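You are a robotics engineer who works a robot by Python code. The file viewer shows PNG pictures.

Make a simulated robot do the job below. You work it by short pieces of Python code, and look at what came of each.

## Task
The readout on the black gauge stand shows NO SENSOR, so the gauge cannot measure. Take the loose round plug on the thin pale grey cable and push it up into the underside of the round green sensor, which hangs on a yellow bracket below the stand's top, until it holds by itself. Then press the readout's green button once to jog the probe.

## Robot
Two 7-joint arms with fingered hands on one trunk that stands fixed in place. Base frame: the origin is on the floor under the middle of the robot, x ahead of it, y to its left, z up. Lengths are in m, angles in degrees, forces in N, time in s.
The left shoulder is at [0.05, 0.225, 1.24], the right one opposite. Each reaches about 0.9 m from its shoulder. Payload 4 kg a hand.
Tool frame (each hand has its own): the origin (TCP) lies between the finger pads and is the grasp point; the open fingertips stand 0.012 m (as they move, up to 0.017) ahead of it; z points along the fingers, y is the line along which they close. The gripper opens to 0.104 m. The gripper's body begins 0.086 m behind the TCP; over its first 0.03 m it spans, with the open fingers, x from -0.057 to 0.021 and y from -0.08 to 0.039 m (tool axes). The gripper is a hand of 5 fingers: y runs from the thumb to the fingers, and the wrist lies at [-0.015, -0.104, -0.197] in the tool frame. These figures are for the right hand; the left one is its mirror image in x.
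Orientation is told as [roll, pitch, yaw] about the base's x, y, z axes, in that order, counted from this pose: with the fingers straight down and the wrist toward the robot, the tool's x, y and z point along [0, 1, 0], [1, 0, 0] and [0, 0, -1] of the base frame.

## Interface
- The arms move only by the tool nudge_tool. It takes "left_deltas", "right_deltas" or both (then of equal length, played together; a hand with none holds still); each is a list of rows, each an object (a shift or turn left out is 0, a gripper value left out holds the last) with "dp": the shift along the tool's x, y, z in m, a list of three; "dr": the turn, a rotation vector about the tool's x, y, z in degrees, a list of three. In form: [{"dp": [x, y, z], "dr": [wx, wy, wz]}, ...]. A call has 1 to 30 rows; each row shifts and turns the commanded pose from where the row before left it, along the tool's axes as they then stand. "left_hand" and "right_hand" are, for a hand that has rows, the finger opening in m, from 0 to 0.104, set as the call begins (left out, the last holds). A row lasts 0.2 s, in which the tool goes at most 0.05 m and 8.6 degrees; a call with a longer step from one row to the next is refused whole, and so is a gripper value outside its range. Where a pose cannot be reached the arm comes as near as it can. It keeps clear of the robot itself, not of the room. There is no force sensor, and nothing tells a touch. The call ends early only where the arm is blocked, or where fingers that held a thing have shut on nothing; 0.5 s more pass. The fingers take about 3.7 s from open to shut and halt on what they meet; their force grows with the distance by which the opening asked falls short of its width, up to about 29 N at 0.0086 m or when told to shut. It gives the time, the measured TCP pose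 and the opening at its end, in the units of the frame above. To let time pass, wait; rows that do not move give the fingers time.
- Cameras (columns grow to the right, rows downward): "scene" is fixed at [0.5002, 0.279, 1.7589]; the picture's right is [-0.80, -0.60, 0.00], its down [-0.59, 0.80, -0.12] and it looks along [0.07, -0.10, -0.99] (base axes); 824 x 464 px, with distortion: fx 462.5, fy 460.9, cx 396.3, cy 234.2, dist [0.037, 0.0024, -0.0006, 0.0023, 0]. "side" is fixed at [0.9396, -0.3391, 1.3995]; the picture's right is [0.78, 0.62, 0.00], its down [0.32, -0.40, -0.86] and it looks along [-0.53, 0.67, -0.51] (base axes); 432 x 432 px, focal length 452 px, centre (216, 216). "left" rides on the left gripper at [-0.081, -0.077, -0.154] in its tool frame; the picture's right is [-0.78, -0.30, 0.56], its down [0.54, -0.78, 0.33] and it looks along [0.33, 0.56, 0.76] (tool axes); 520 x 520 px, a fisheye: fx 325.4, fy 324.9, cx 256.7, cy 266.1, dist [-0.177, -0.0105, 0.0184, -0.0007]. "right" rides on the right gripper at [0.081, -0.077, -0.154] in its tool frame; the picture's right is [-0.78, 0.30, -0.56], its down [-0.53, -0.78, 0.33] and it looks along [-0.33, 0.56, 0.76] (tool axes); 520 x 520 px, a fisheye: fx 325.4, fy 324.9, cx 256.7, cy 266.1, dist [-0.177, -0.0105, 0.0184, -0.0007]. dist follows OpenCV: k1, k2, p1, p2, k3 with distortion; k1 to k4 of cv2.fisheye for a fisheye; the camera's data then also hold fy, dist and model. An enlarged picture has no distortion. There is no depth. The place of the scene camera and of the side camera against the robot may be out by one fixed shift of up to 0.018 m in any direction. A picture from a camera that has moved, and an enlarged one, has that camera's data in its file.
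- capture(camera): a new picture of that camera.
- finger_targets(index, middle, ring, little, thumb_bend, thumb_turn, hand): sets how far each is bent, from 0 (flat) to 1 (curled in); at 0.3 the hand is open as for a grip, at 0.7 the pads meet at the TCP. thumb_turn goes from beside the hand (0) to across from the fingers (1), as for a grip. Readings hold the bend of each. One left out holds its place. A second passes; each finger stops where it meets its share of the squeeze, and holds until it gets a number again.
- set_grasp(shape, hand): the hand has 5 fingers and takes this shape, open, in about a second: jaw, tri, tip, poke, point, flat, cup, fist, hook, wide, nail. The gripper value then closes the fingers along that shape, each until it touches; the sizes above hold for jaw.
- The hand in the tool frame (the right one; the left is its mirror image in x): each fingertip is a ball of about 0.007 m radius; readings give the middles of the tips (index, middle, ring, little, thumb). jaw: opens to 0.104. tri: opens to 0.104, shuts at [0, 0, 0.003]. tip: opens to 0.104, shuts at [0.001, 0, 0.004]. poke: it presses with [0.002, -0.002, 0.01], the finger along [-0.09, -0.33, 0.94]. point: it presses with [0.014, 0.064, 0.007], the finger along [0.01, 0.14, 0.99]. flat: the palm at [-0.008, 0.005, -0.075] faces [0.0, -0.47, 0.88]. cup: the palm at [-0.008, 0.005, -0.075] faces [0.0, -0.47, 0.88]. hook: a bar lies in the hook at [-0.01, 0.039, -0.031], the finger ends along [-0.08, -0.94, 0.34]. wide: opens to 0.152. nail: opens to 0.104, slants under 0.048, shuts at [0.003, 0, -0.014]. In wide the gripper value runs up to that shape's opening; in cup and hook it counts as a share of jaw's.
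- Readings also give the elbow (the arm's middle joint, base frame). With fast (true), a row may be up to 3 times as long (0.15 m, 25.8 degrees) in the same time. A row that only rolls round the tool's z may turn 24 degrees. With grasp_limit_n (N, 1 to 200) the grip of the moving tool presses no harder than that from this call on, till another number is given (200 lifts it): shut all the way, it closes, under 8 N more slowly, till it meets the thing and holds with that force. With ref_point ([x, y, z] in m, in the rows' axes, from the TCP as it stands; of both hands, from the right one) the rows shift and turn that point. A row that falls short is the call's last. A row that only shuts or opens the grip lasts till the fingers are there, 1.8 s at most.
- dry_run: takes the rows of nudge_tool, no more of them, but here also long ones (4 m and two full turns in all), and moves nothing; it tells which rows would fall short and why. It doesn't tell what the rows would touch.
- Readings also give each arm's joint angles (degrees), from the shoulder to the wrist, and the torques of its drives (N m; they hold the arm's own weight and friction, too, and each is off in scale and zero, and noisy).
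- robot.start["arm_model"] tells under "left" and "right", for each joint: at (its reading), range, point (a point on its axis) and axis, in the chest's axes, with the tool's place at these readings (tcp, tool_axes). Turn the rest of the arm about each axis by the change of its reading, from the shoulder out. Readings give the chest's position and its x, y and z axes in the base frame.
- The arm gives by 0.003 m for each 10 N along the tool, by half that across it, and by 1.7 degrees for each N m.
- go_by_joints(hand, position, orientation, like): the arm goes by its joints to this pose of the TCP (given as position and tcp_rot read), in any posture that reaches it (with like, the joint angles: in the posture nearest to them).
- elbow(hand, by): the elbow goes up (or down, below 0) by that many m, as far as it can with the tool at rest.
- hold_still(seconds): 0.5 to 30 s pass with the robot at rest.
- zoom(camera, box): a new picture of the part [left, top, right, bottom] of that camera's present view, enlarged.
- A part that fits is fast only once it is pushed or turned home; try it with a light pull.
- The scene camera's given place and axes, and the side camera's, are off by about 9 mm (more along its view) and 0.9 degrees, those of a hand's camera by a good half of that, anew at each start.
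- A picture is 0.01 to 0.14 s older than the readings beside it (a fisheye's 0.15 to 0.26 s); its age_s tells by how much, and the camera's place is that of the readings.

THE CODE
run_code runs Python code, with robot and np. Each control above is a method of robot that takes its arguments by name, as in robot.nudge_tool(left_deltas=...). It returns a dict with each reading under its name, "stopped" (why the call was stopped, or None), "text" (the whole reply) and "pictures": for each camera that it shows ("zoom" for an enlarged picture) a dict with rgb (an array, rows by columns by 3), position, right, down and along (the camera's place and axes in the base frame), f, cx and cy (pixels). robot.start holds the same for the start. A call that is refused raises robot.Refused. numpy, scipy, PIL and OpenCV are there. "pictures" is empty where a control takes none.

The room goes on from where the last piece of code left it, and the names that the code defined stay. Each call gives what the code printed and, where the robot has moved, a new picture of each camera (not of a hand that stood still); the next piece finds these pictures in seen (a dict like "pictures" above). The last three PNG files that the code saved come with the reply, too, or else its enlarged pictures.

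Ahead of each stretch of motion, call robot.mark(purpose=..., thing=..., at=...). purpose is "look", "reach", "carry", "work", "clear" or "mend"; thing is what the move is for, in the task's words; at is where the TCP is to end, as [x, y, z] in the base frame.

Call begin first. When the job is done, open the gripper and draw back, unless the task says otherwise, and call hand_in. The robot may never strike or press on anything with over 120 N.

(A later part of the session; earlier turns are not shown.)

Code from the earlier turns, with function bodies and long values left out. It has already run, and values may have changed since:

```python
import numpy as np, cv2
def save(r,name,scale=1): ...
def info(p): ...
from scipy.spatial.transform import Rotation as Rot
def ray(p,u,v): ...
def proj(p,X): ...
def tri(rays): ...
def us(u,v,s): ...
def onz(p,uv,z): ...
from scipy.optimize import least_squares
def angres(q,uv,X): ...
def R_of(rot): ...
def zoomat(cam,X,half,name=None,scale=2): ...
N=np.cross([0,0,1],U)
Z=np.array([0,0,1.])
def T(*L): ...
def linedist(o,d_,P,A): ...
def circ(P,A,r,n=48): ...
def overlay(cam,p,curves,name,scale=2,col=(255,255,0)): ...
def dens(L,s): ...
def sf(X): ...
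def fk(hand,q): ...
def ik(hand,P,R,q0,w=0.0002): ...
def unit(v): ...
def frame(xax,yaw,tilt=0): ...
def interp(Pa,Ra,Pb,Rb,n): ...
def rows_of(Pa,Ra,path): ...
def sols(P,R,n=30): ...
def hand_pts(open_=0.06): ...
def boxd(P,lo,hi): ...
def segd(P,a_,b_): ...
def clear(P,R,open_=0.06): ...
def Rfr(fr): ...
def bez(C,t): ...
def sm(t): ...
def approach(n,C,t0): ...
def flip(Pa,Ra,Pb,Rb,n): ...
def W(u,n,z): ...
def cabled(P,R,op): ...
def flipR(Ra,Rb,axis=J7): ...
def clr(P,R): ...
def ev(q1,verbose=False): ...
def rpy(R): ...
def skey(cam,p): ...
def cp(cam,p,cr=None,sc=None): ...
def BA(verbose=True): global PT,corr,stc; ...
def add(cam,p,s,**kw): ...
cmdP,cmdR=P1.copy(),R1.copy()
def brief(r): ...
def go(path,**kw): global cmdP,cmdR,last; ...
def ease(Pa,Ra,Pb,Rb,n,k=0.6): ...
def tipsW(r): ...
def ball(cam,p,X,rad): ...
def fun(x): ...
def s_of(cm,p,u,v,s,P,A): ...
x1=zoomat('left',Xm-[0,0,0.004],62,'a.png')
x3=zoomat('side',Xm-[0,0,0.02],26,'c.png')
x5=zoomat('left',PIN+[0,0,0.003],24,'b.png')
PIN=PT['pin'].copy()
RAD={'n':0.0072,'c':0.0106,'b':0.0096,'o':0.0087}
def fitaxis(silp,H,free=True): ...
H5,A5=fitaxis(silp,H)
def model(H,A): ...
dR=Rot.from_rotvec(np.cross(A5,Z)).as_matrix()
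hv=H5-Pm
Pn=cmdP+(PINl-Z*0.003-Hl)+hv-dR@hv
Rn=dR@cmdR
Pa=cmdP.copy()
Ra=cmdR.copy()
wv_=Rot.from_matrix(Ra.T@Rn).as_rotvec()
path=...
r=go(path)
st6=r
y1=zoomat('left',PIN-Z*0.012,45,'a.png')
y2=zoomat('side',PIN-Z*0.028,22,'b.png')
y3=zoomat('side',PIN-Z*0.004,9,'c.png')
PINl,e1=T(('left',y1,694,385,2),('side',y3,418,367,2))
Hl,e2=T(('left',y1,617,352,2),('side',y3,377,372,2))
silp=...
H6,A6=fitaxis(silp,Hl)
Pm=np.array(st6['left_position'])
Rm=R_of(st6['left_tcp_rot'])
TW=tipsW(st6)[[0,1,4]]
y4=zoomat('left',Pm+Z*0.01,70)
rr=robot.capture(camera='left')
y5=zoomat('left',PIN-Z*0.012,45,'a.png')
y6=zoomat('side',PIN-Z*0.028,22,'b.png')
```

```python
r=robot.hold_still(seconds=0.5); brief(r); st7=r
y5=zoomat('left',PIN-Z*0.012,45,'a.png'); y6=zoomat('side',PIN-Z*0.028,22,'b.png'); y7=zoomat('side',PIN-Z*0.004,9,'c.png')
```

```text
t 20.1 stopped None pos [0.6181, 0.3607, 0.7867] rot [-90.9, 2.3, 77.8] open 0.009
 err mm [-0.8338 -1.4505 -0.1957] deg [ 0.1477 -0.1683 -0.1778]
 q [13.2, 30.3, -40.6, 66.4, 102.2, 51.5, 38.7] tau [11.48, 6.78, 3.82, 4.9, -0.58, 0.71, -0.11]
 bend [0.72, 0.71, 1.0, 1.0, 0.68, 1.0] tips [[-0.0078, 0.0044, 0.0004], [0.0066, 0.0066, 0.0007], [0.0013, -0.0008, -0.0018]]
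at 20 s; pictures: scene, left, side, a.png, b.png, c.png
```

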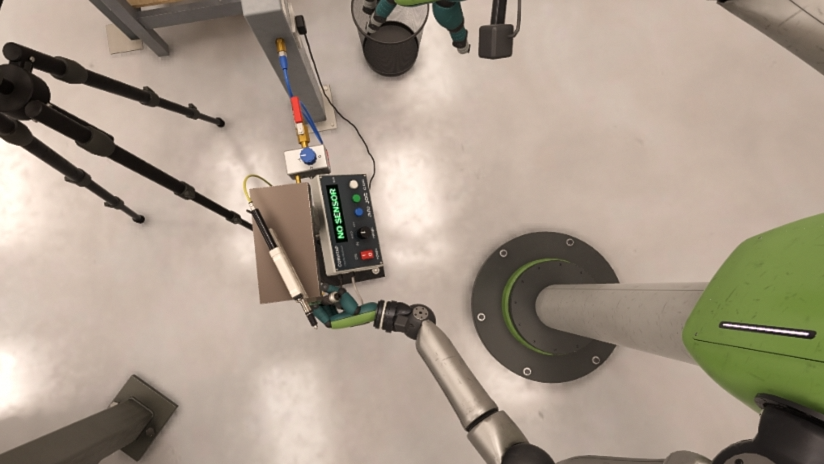

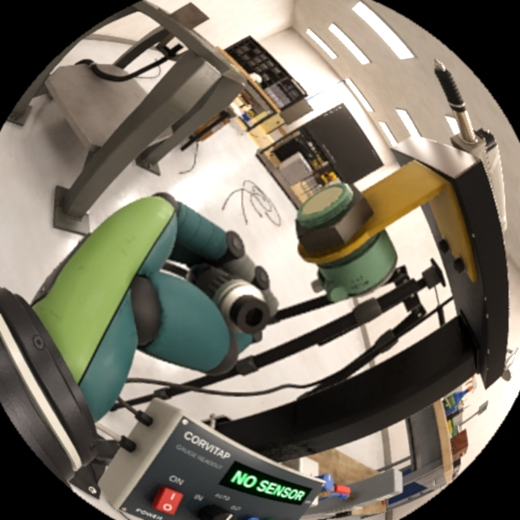

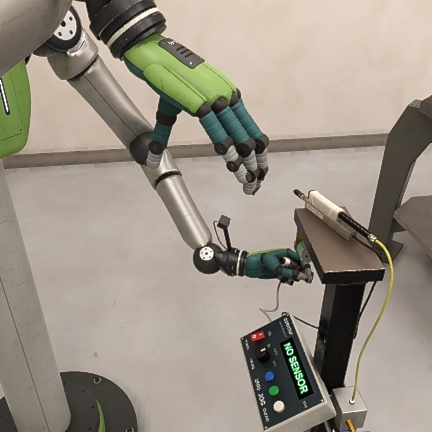

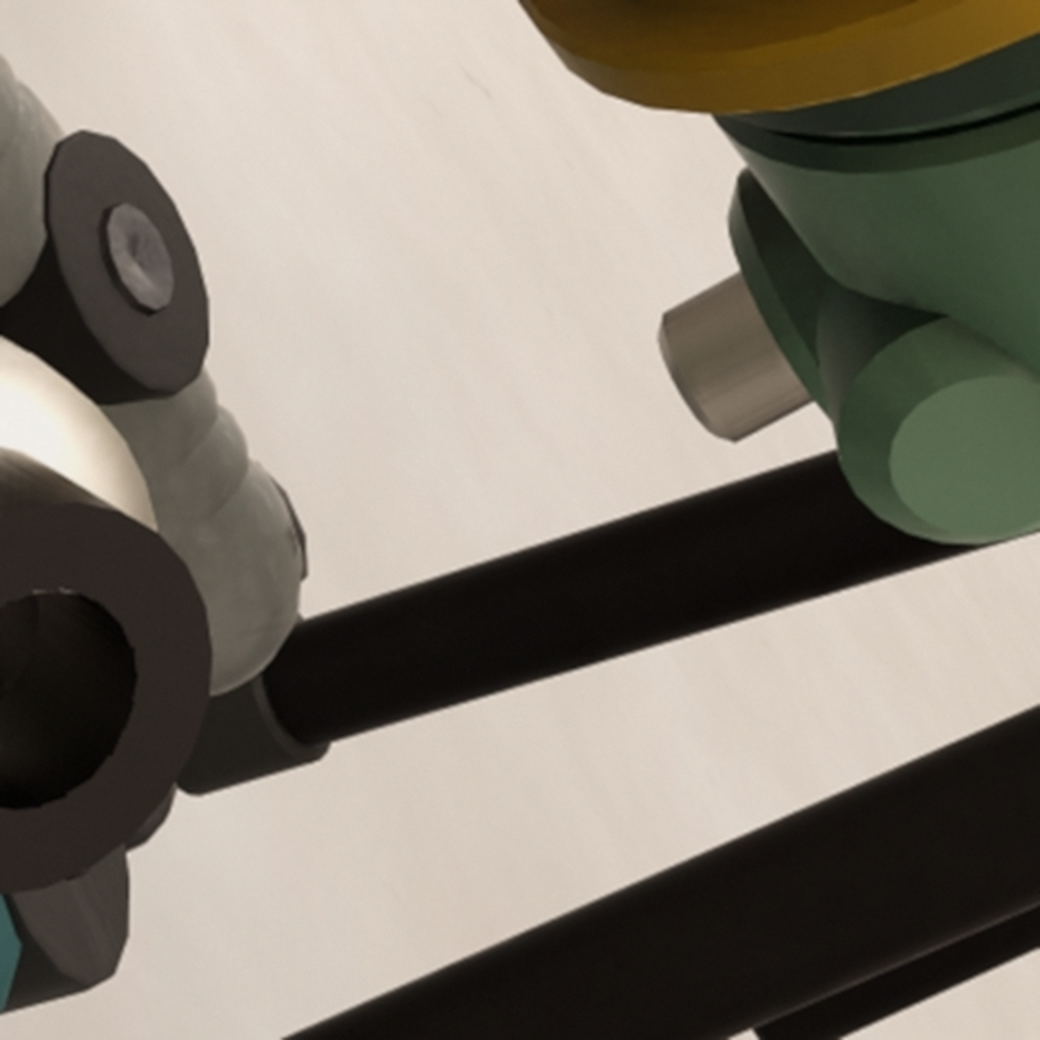

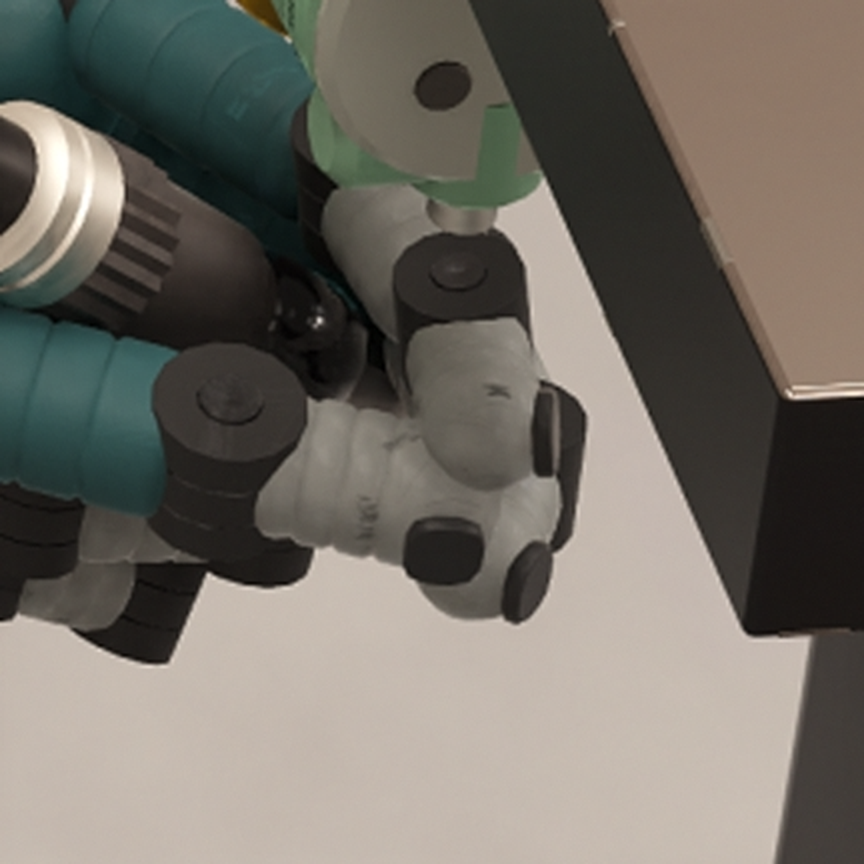

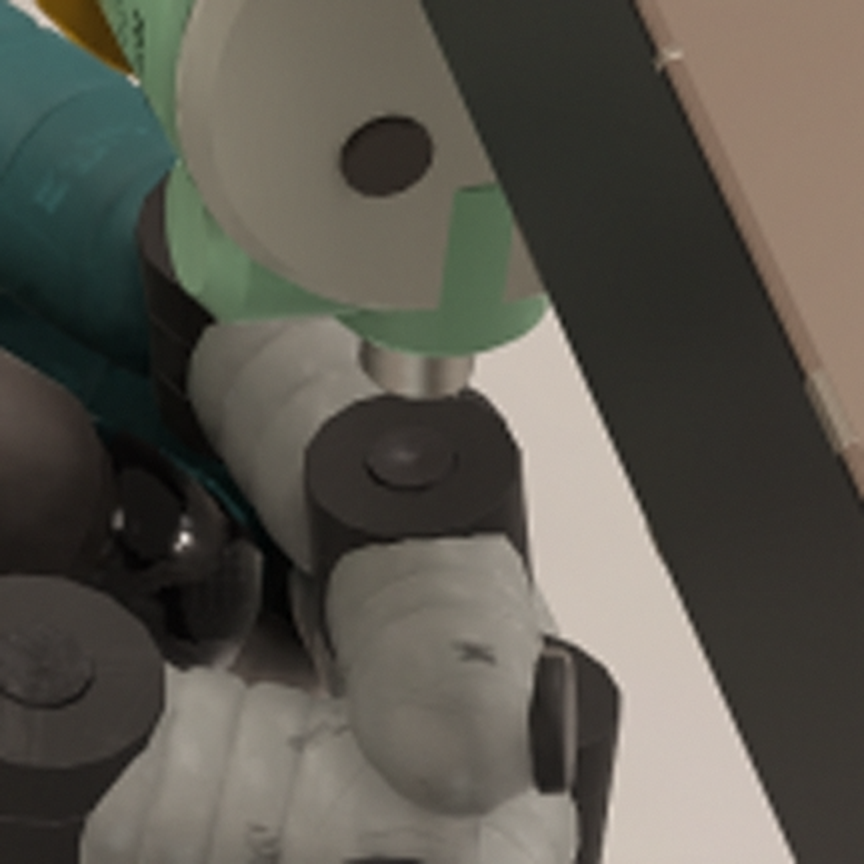

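```python
Pm=np.array(st7['left_position']); Rm=R_of(st7['left_tcp_rot'])
Xh=Pm+Rm@np.array([-0.01,0,-0.03])
z1_=zoomat('left',Xh,85,'a.png'); z2_=zoomat('side',Xh-Z*0.03,42,'b.png'); z3_=zoomat('scene',Xh,30,'c.png',1.5)
```

```text
at 20 s; pictures: a.png, b.png, c.png
```

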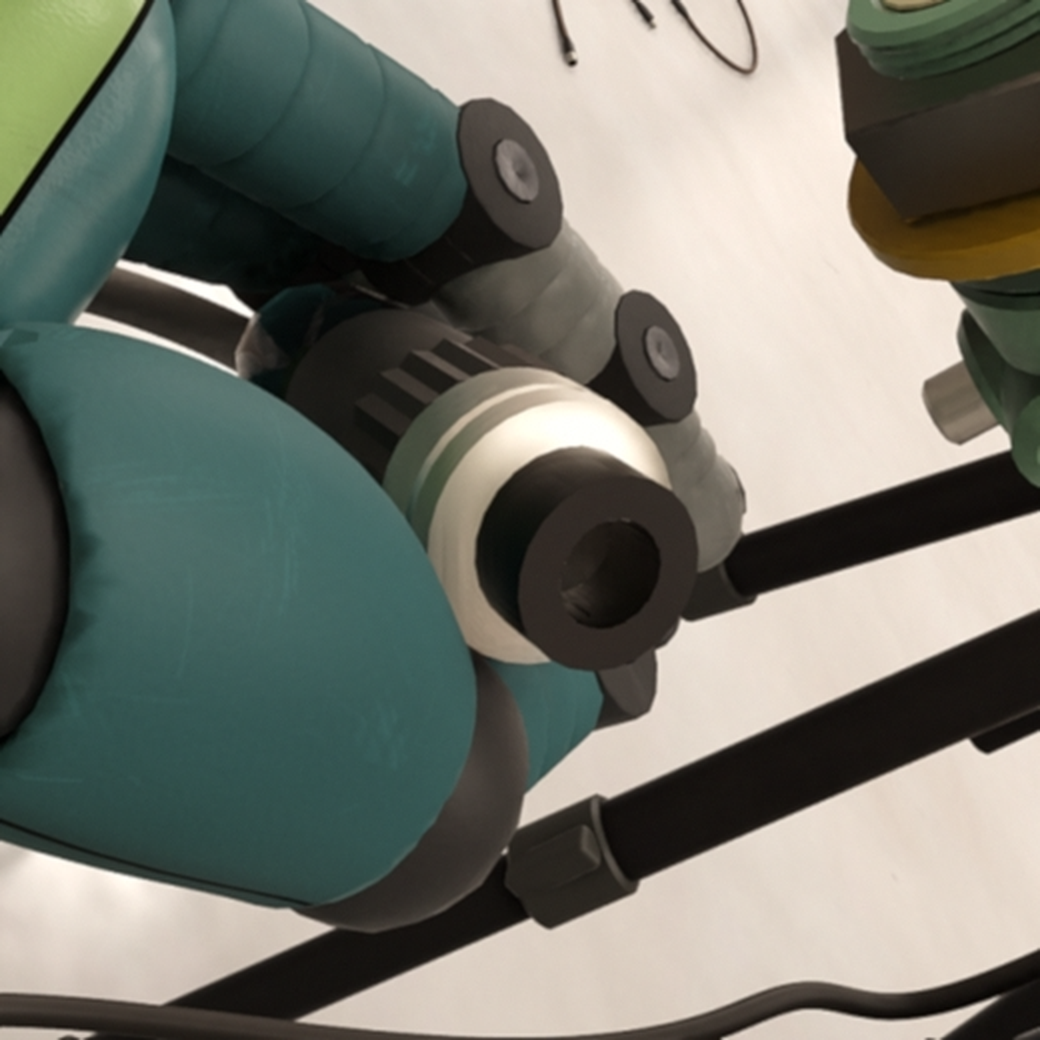

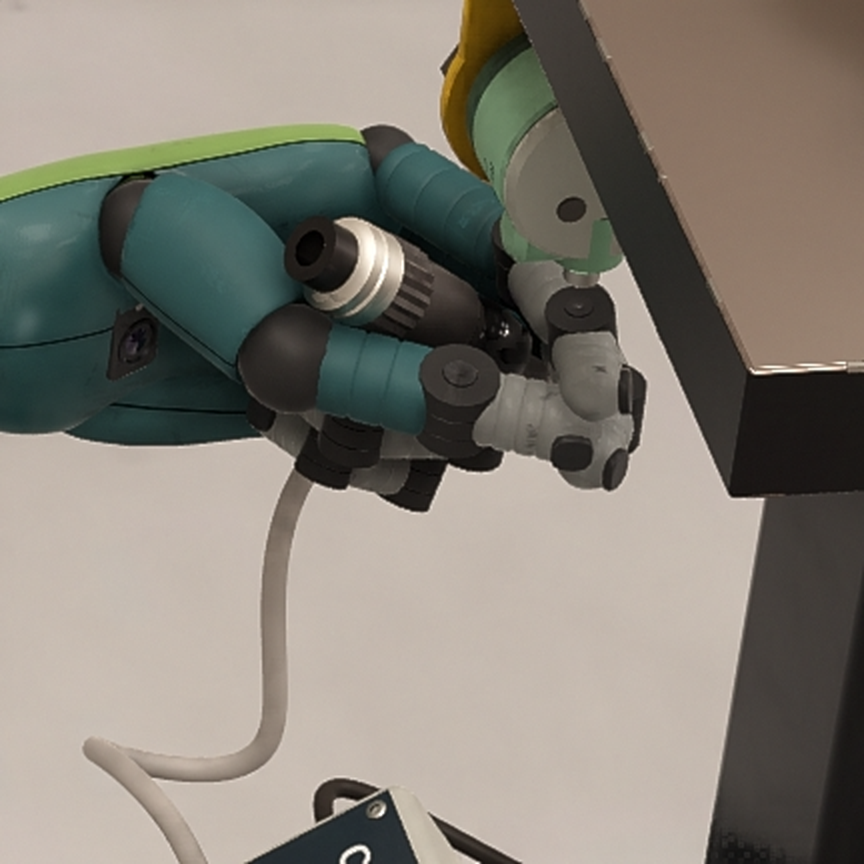

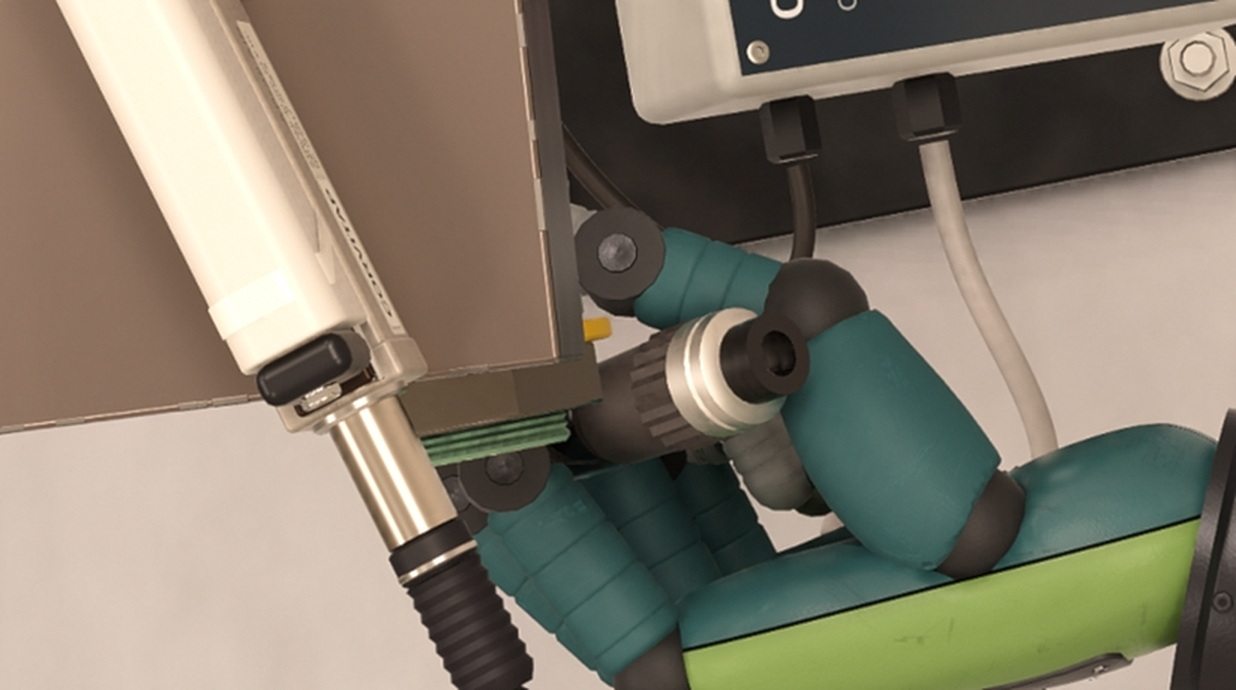

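```python
def tool(X,P=None,R=None): return (Rm if R is None else R).T@(np.array(X)-(Pm if P is None else P))
Hh,e_=T(('left',z1_,610,574,2),('side',z2_,310,248,2),('scene',z3_,778,353,1.5)); print('hole',Hh,e_,tool(Hh))
silp=[('side',z2_,432,263,2,'b'),('side',z2_,470,287,2,'b'),('side',z2_,365,220,2,'c'),('side',z2_,395,236,2,'c'),('side',z2_,320,310,2,'c'),('side',z2_,325,215,2,'n'),('side',z2_,296,281,2,'n'),('side',z2_,512,311,2,'o'),
('scene',z3_,690,321,1.5,'c'),('scene',z3_,722,310,1.5,'c'),('scene',z3_,725,438,1.5,'c'),('scene',z3_,760,427,1.5,'c'),('scene',z3_,603,359,1.5,'b'),('scene',z3_,625,463,1.5,'b'),('scene',z3_,660,455,1.5,'b'),('scene',z3_,765,312,1.5,'n'),('scene',z3_,788,394,1.5,'n'),
('left',z1_,490,597,2,'n'),('left',z1_,535,643,2,'n'),('left',z1_,615,456,2,'n'),('left',z1_,660,484,2,'n')]
def fitaxis2(silp,H,A0):
    e1=unit(np.cross(A0,[0.3,1,0.1])); e2=np.cross(A0,e1)
    def get(x): return H+e1*x[0]+e2*x[1],unit(A0+e1*x[2]+e2*x[3])
    def fun(x):
        P,A=get(x)
        return np.r_[[abs(linedist(*ray(cp(cm,p),*us(u,v,s)),P,A))-RAD[k] for cm,p,u,v,s,k in silp],x[:2]]
    ss=least_squares(fun,np.zeros(4),x_scale=0.01,loss='soft_l1',f_scale=0.0004); print((ss.fun*1000).round(2))
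    return get(ss.x)
H7,A7=fitaxis2(silp,Hh,unit([-0.55,-0.55,0.62])); print(H7,A7,'tool',tool(H7),Rm.T@A7,'tail',tool(H7-A7*0.065))
for nm,L in (('thumb mcp',[('side',z2_,290,359,2),('scene',z3_,815,308,1.5)]),('thumb ip pin',[('side',z2_,459,373,2),('scene',z3_,617,252,1.5)]),
 ('thumb cmc',[('side',z2_,155,228,2),('scene',z3_,968,520,1.5)]),('index pip pin',[('left',z1_,518,170,2),('scene',z3_,505,467,1.5)]),('index dip pin',[('left',z1_,662,352,2),('side',z2_,578,308,2)]),('index mcp',[('side',z2_,383,165,2),('scene',z3_,665,660,1.5)])):
    X,e_=T(*L); print(nm,tool(X),e_)
print(st7['left_fingertips'])
overlay('left',z1_,model(H7,A7),'a.png'); overlay('side',z2_,model(H7,A7),'b.png')
```

```text
hole [0.5632 0.351  0.8124] [0.0009 0.0007 0.0003] [-0.0257 -0.0221 -0.0512]
[ 0.07 -0.59  0.33  0.37 -0.57  0.7  -0.2   0.05 -0.09 -0.22  0.06  0.25 -0.07 -0.56  0.14  0.3  -0.11 -0.06  0.73 -0.63 -0.99  0.18 -0.3 ]
[0.563  0.3513 0.8125] [-0.4558 -0.6426  0.6159] tool [-0.0258 -0.0219 -0.0515] [-0.5911 -0.7485 -0.3005] tail [ 0.0126  0.0268 -0.0319]
thumb mcp [-0.0026 -0.0284 -0.0483] [0.0004 0.0004]
thumb ip pin [-0.0081 -0.0098 -0.0183] [0. 0.]
thumb cmc [-0.0092 -0.0245 -0.0937] [0.0011 0.0011]
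index pip pin [-0.0204  0.0275 -0.0346] [0.0005 0.0005]
index dip pin [-0.0172  0.0174 -0.0109] [0.0004 0.0004]
index mcp [-0.012   0.03   -0.0771] [0.0004 0.0004]
[[-0.0078, 0.0044, 0.0004], [0.0066, 0.0066, 0.0007], [0.0257, -0.0036, -0.0661], [0.0359, -0.0059, -0.0716], [0.0013, -0.0008, -0.0018]]
at 20 s; pictures: a.png, b.png
```

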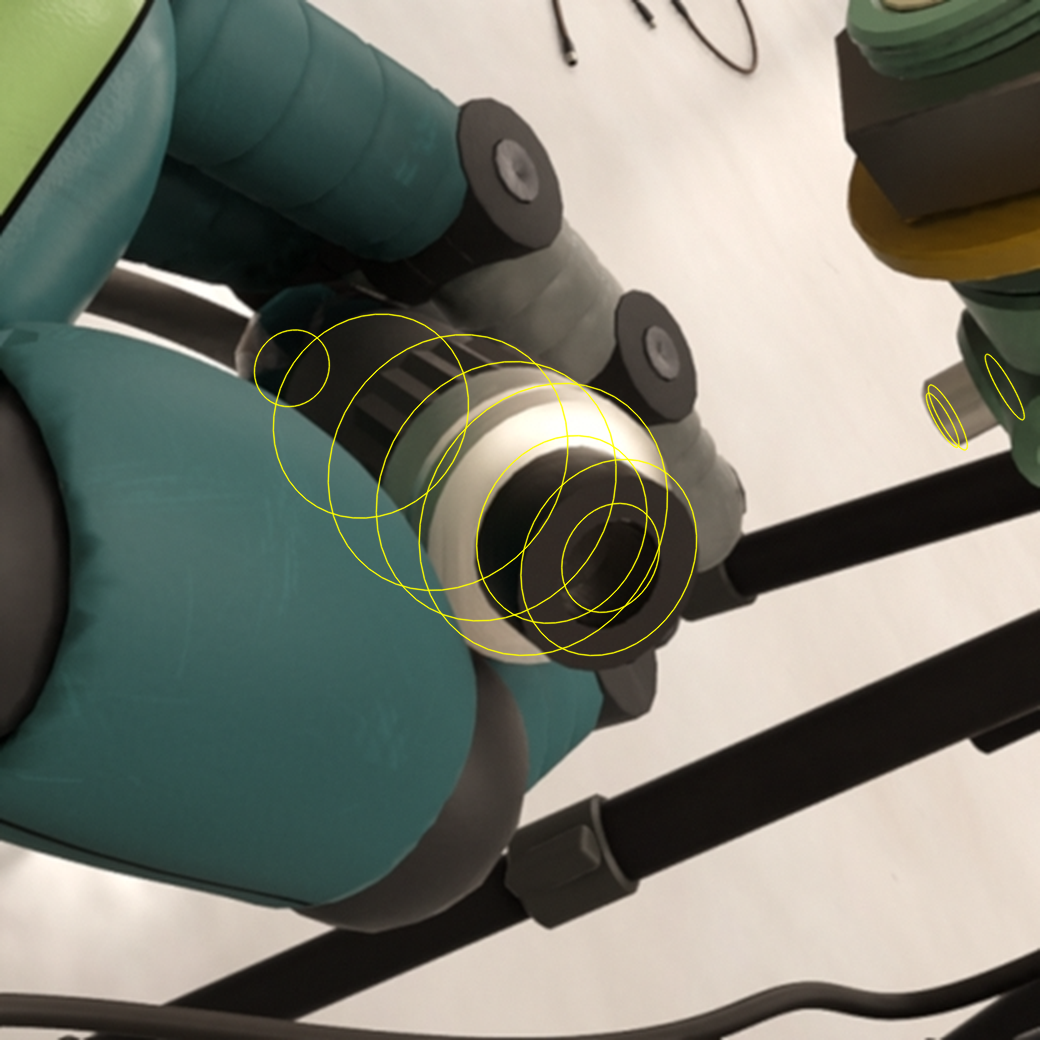

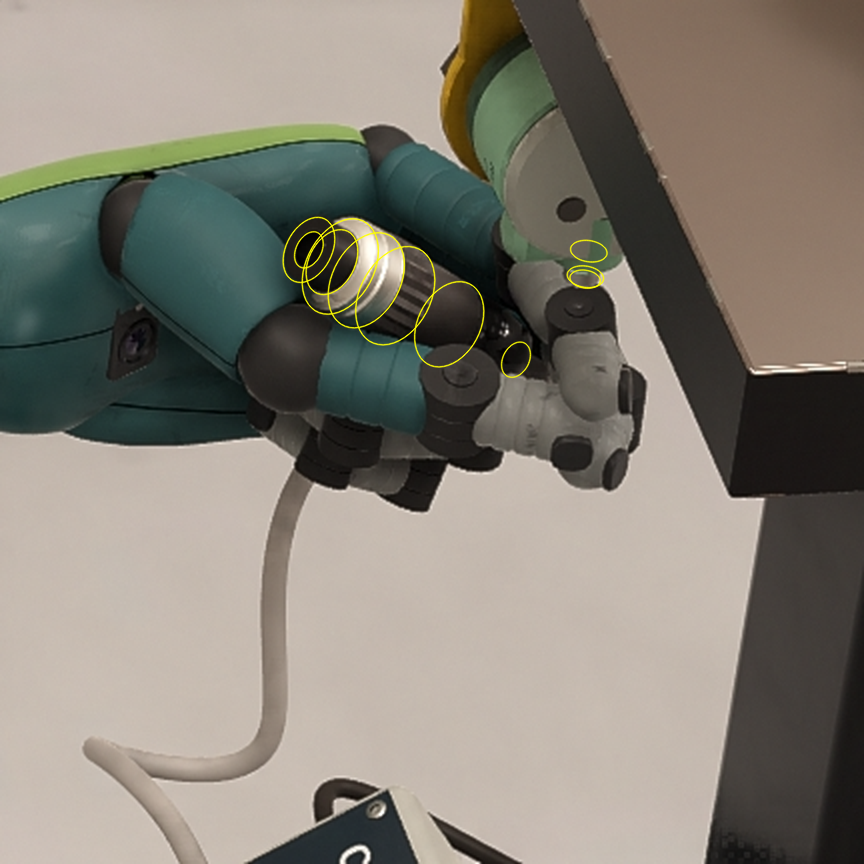

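```python
robot.mark(purpose='mend',thing='loose round plug',at=cmdP.tolist())
def look3(r,half=85):
    global Pm,Rm,La,Lb,Lc
    Pm=np.array(r['left_position']); Rm=R_of(r['left_tcp_rot'])
    Xh=Pm+Rm@np.array([-0.012,0,-0.038])
    La=zoomat('left',Xh,half,'a.png'); Lb=zoomat('side',Xh-Z*0.015,36,'b.png'); Lc=zoomat('scene',Xh,28,'c.png',1.5)
r=robot.finger_targets(index=0.62,middle=0.72,thumb_bend=0.70,thumb_turn=0.87,hand='left'); brief(r); look3(r)
```

```text
t 21.7 stopped None pos [0.6181, 0.3607, 0.7867] rot [-90.9, 2.3, 77.8] open 0.0135
 err mm [-0.8338 -1.4505 -0.1957] deg [ 0.1477 -0.1683 -0.1778]
 q [13.2, 30.3, -40.6, 66.4, 102.2, 51.5, 38.7] tau [11.34, 7.34, 3.8, 5.06, -0.48, 0.68, -0.17]
 bend [0.62, 0.72, 1.0, 1.0, 0.66, 0.93] tips [[-0.0065, 0.0174, 0.0049], [0.0111, 0.0016, 0.0], [-0.0165, -0.0095, 0.0013]]
at 22 s; pictures: scene, left, side, a.png, b.png, c.png
```

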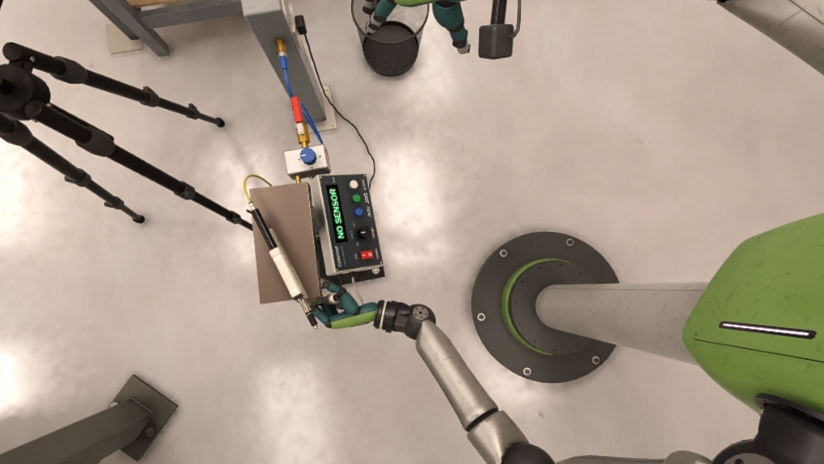

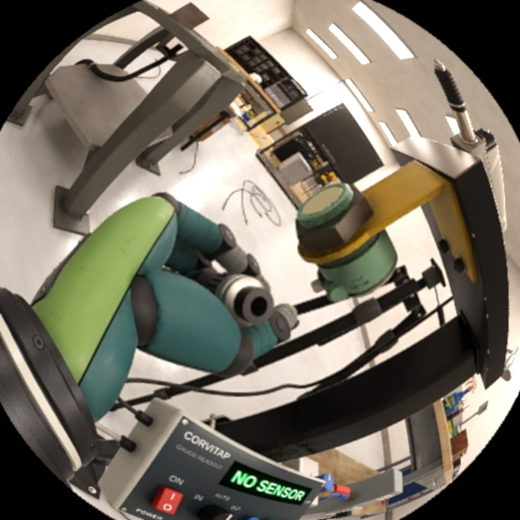

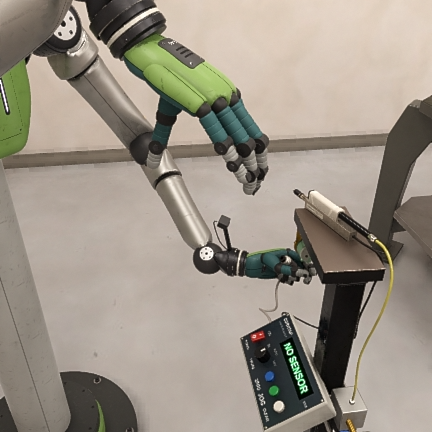

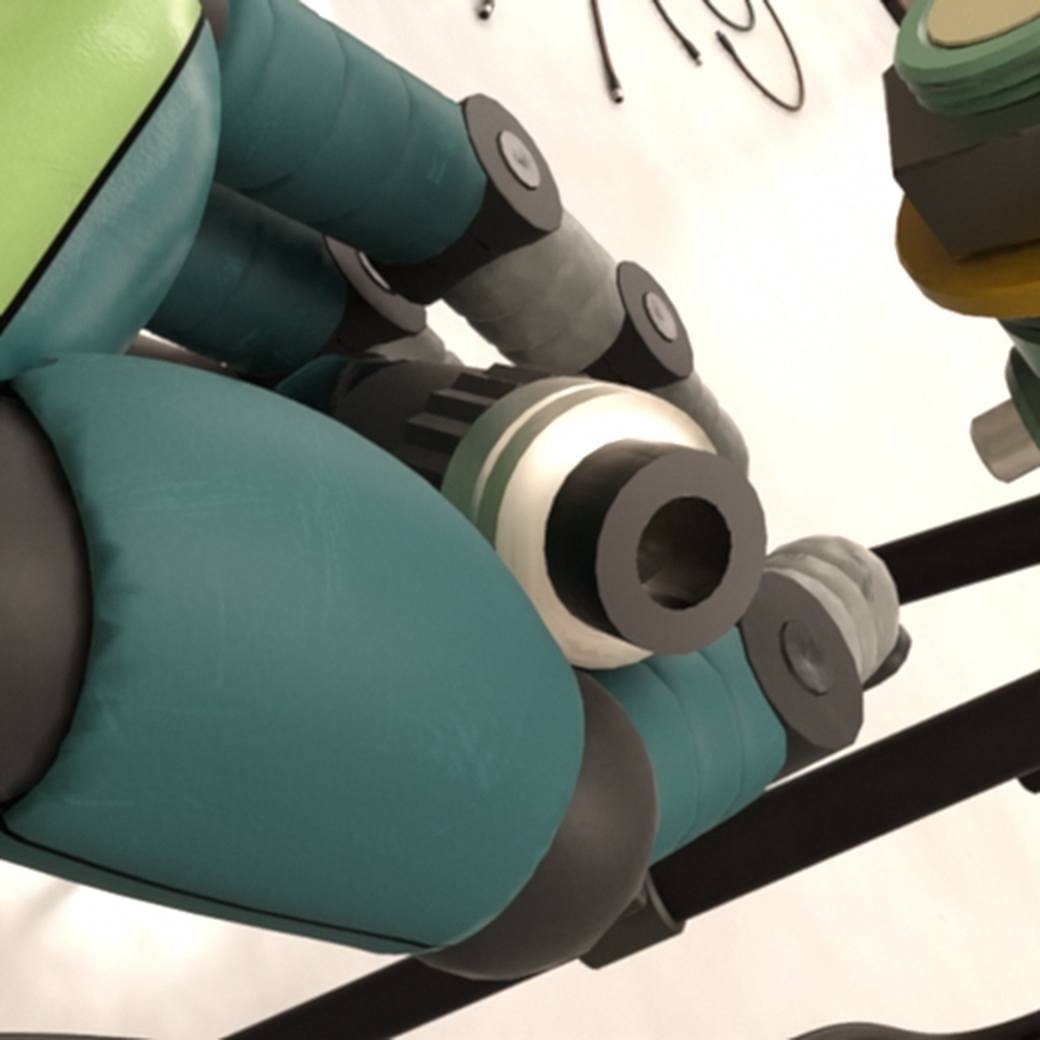

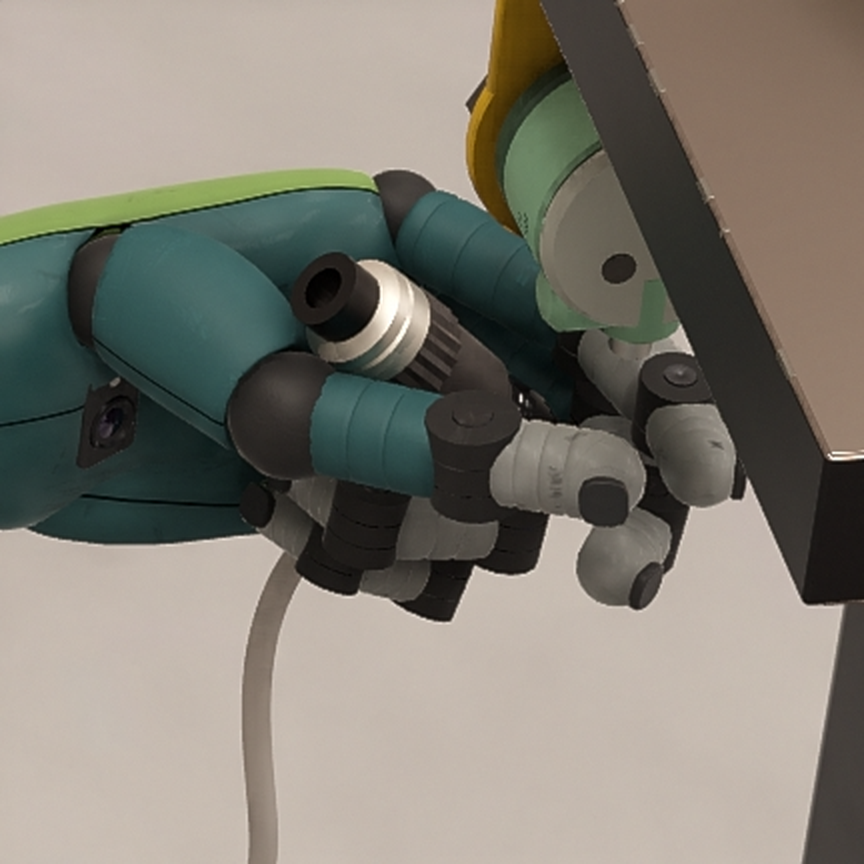

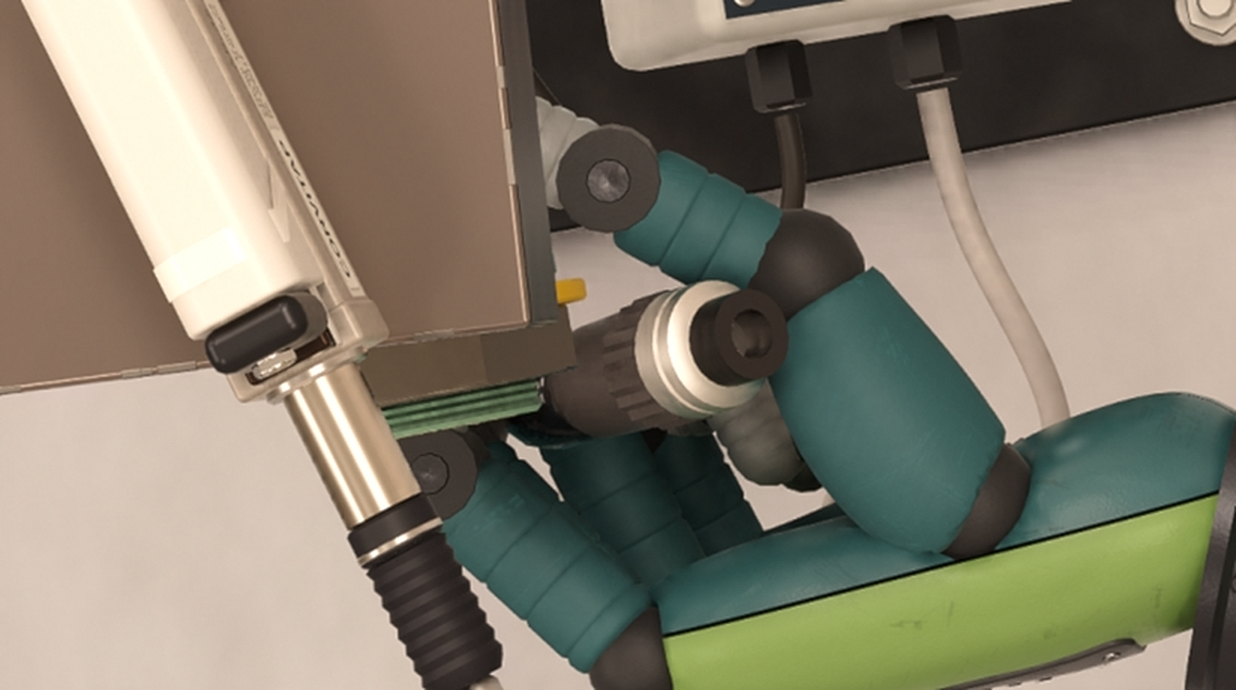

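```python
Pn=cmdP+N*0.03-Z*0.016
robot.mark(purpose='mend',thing='loose round plug',at=Pn.tolist())
r=go(ease(cmdP,cmdR,Pn,cmdR,6,k=0.9))
if not r['stopped']:
    r=robot.finger_targets(middle=0.84,hand='left'); brief(r)
look3(r)
```

```text
t 23.6 stopped None pos [0.5993, 0.3393, 0.7709] rot [-90.9, 2.3, 77.8] open 0.0135
 err mm [ 0.8798 -0.96    0.0043] deg [ 0.1477 -0.1683 -0.1778]
 q [10.8, 28.4, -41.3, 67.2, 100.3, 54.3, 38.9] tau [11.07, 6.71, 3.28, 4.82, -0.54, 0.64, -0.13]
 bend [0.62, 0.72, 1.0, 1.0, 0.71, 0.93] tips [[-0.0065, 0.0174, 0.0049], [0.0097, 0.003, 0.0001], [-0.0162, -0.009, 0.0042]]
t 24.7 stopped None pos [0.5995, 0.3395, 0.7711] rot [-90.9, 2.3, 77.8] open 0.0151
 err mm [ 1.0798 -0.76    0.2043] deg [ 0.1477 -0.1683 -0.1778]
 q [10.8, 28.5, -41.3, 67.2, 100.2, 54.3, 38.9] tau [10.8, 6.79, 3.6, 5.08, -0.54, 0.64, -0.15]
 bend [0.62, 0.82, 1.0, 1.0, 0.7, 0.91] tips [[-0.0065, 0.0174, 0.0049], [0.0102, -0.0111, -0.019], [-0.0175, -0.0097, 0.0039]]
at 25 s; pictures: scene, left, side, a.png, b.png, c.png
```

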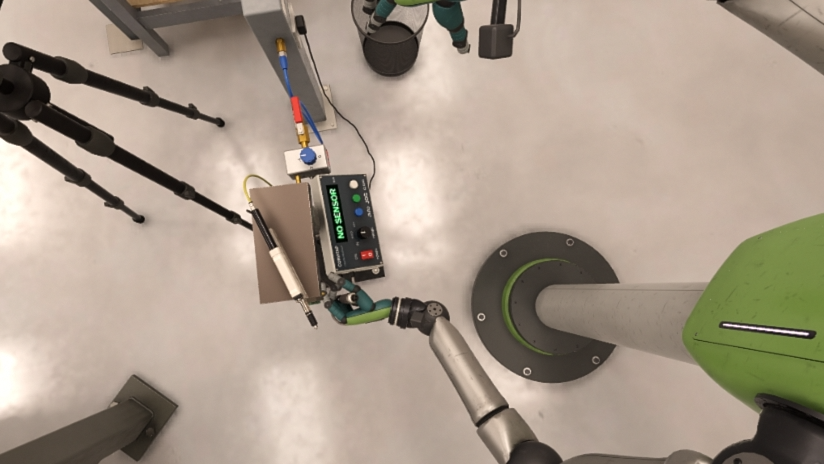

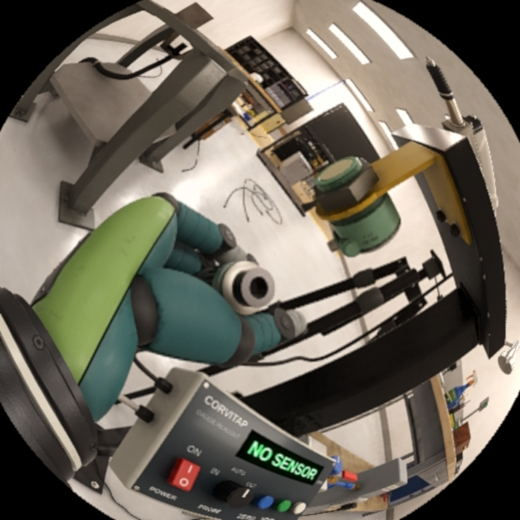

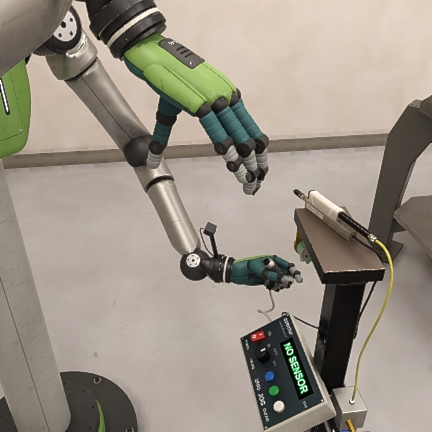

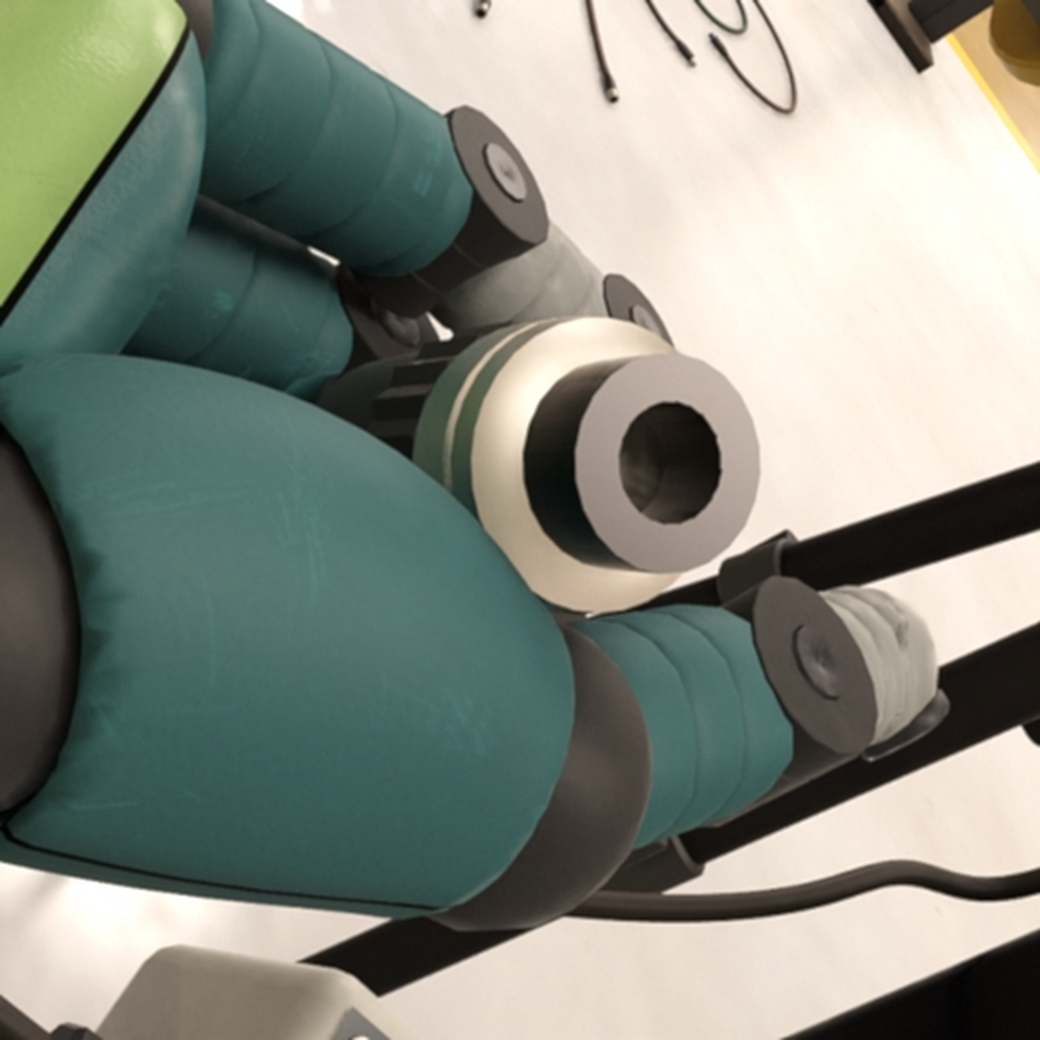

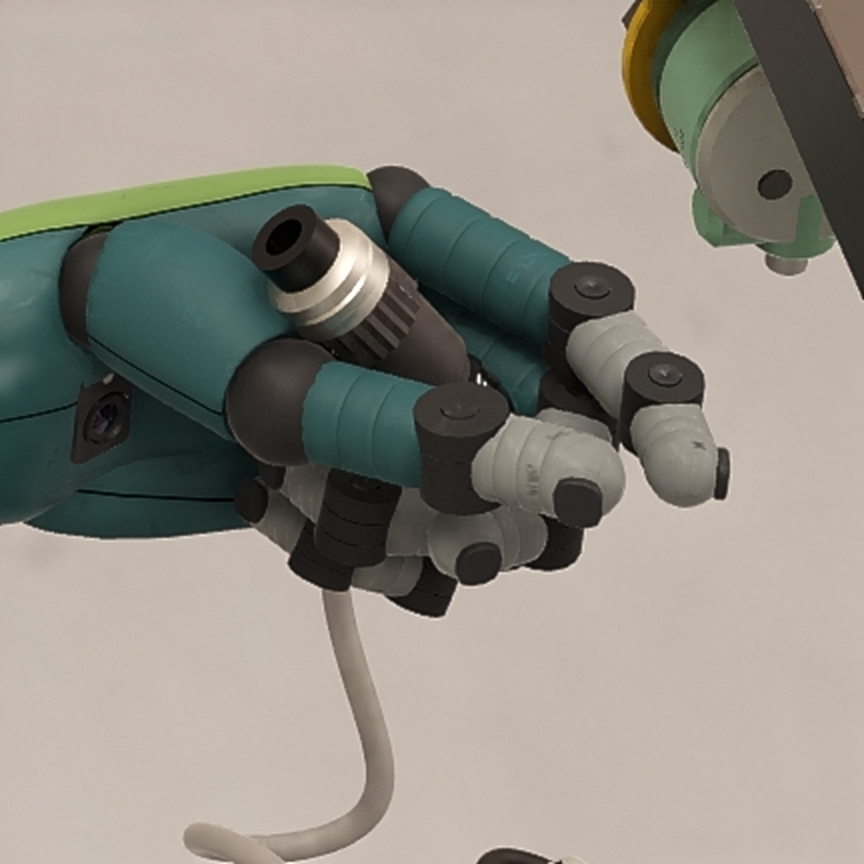

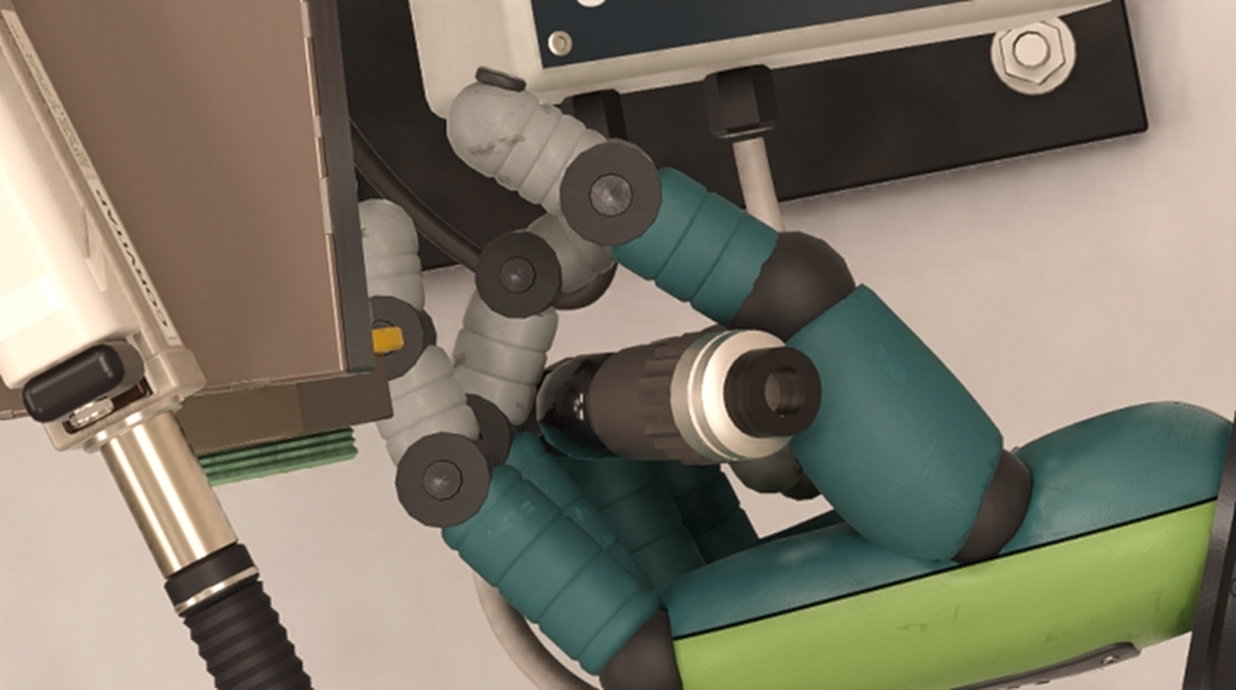

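```python
Hh,e_=T(('left',La,670,463,2),('side',Lb,285,238,2),('scene',Lc,786,390,1.5)); print('hole',Hh,e_,tool(Hh))
r=robot.finger_targets(middle=0.97,hand='left'); brief(r); look3(r)
```

```text
hole [0.5347 0.3352 0.8066] [0.0007 0.0006 0.0003] [-0.0358 -0.0193 -0.0618]
t 25.7 stopped None pos [0.5995, 0.3395, 0.7711] rot [-90.9, 2.3, 77.8] open 0.0172
 err mm [ 1.0798 -0.76    0.2043] deg [ 0.1477 -0.1683 -0.1778]
 q [10.8, 28.5, -41.3, 67.2, 100.3, 54.3, 38.9] tau [10.66, 6.12, 3.7, 5.07, -0.57, 0.68, -0.19]
 bend [0.62, 0.87, 1.0, 1.0, 0.64, 0.93] tips [[-0.0065, 0.0174, 0.0049], [0.0098, -0.0183, -0.0298], [-0.0158, -0.0129, 0.0023]]
at 27 s; pictures: scene, side, a.png, b.png, c.png
```

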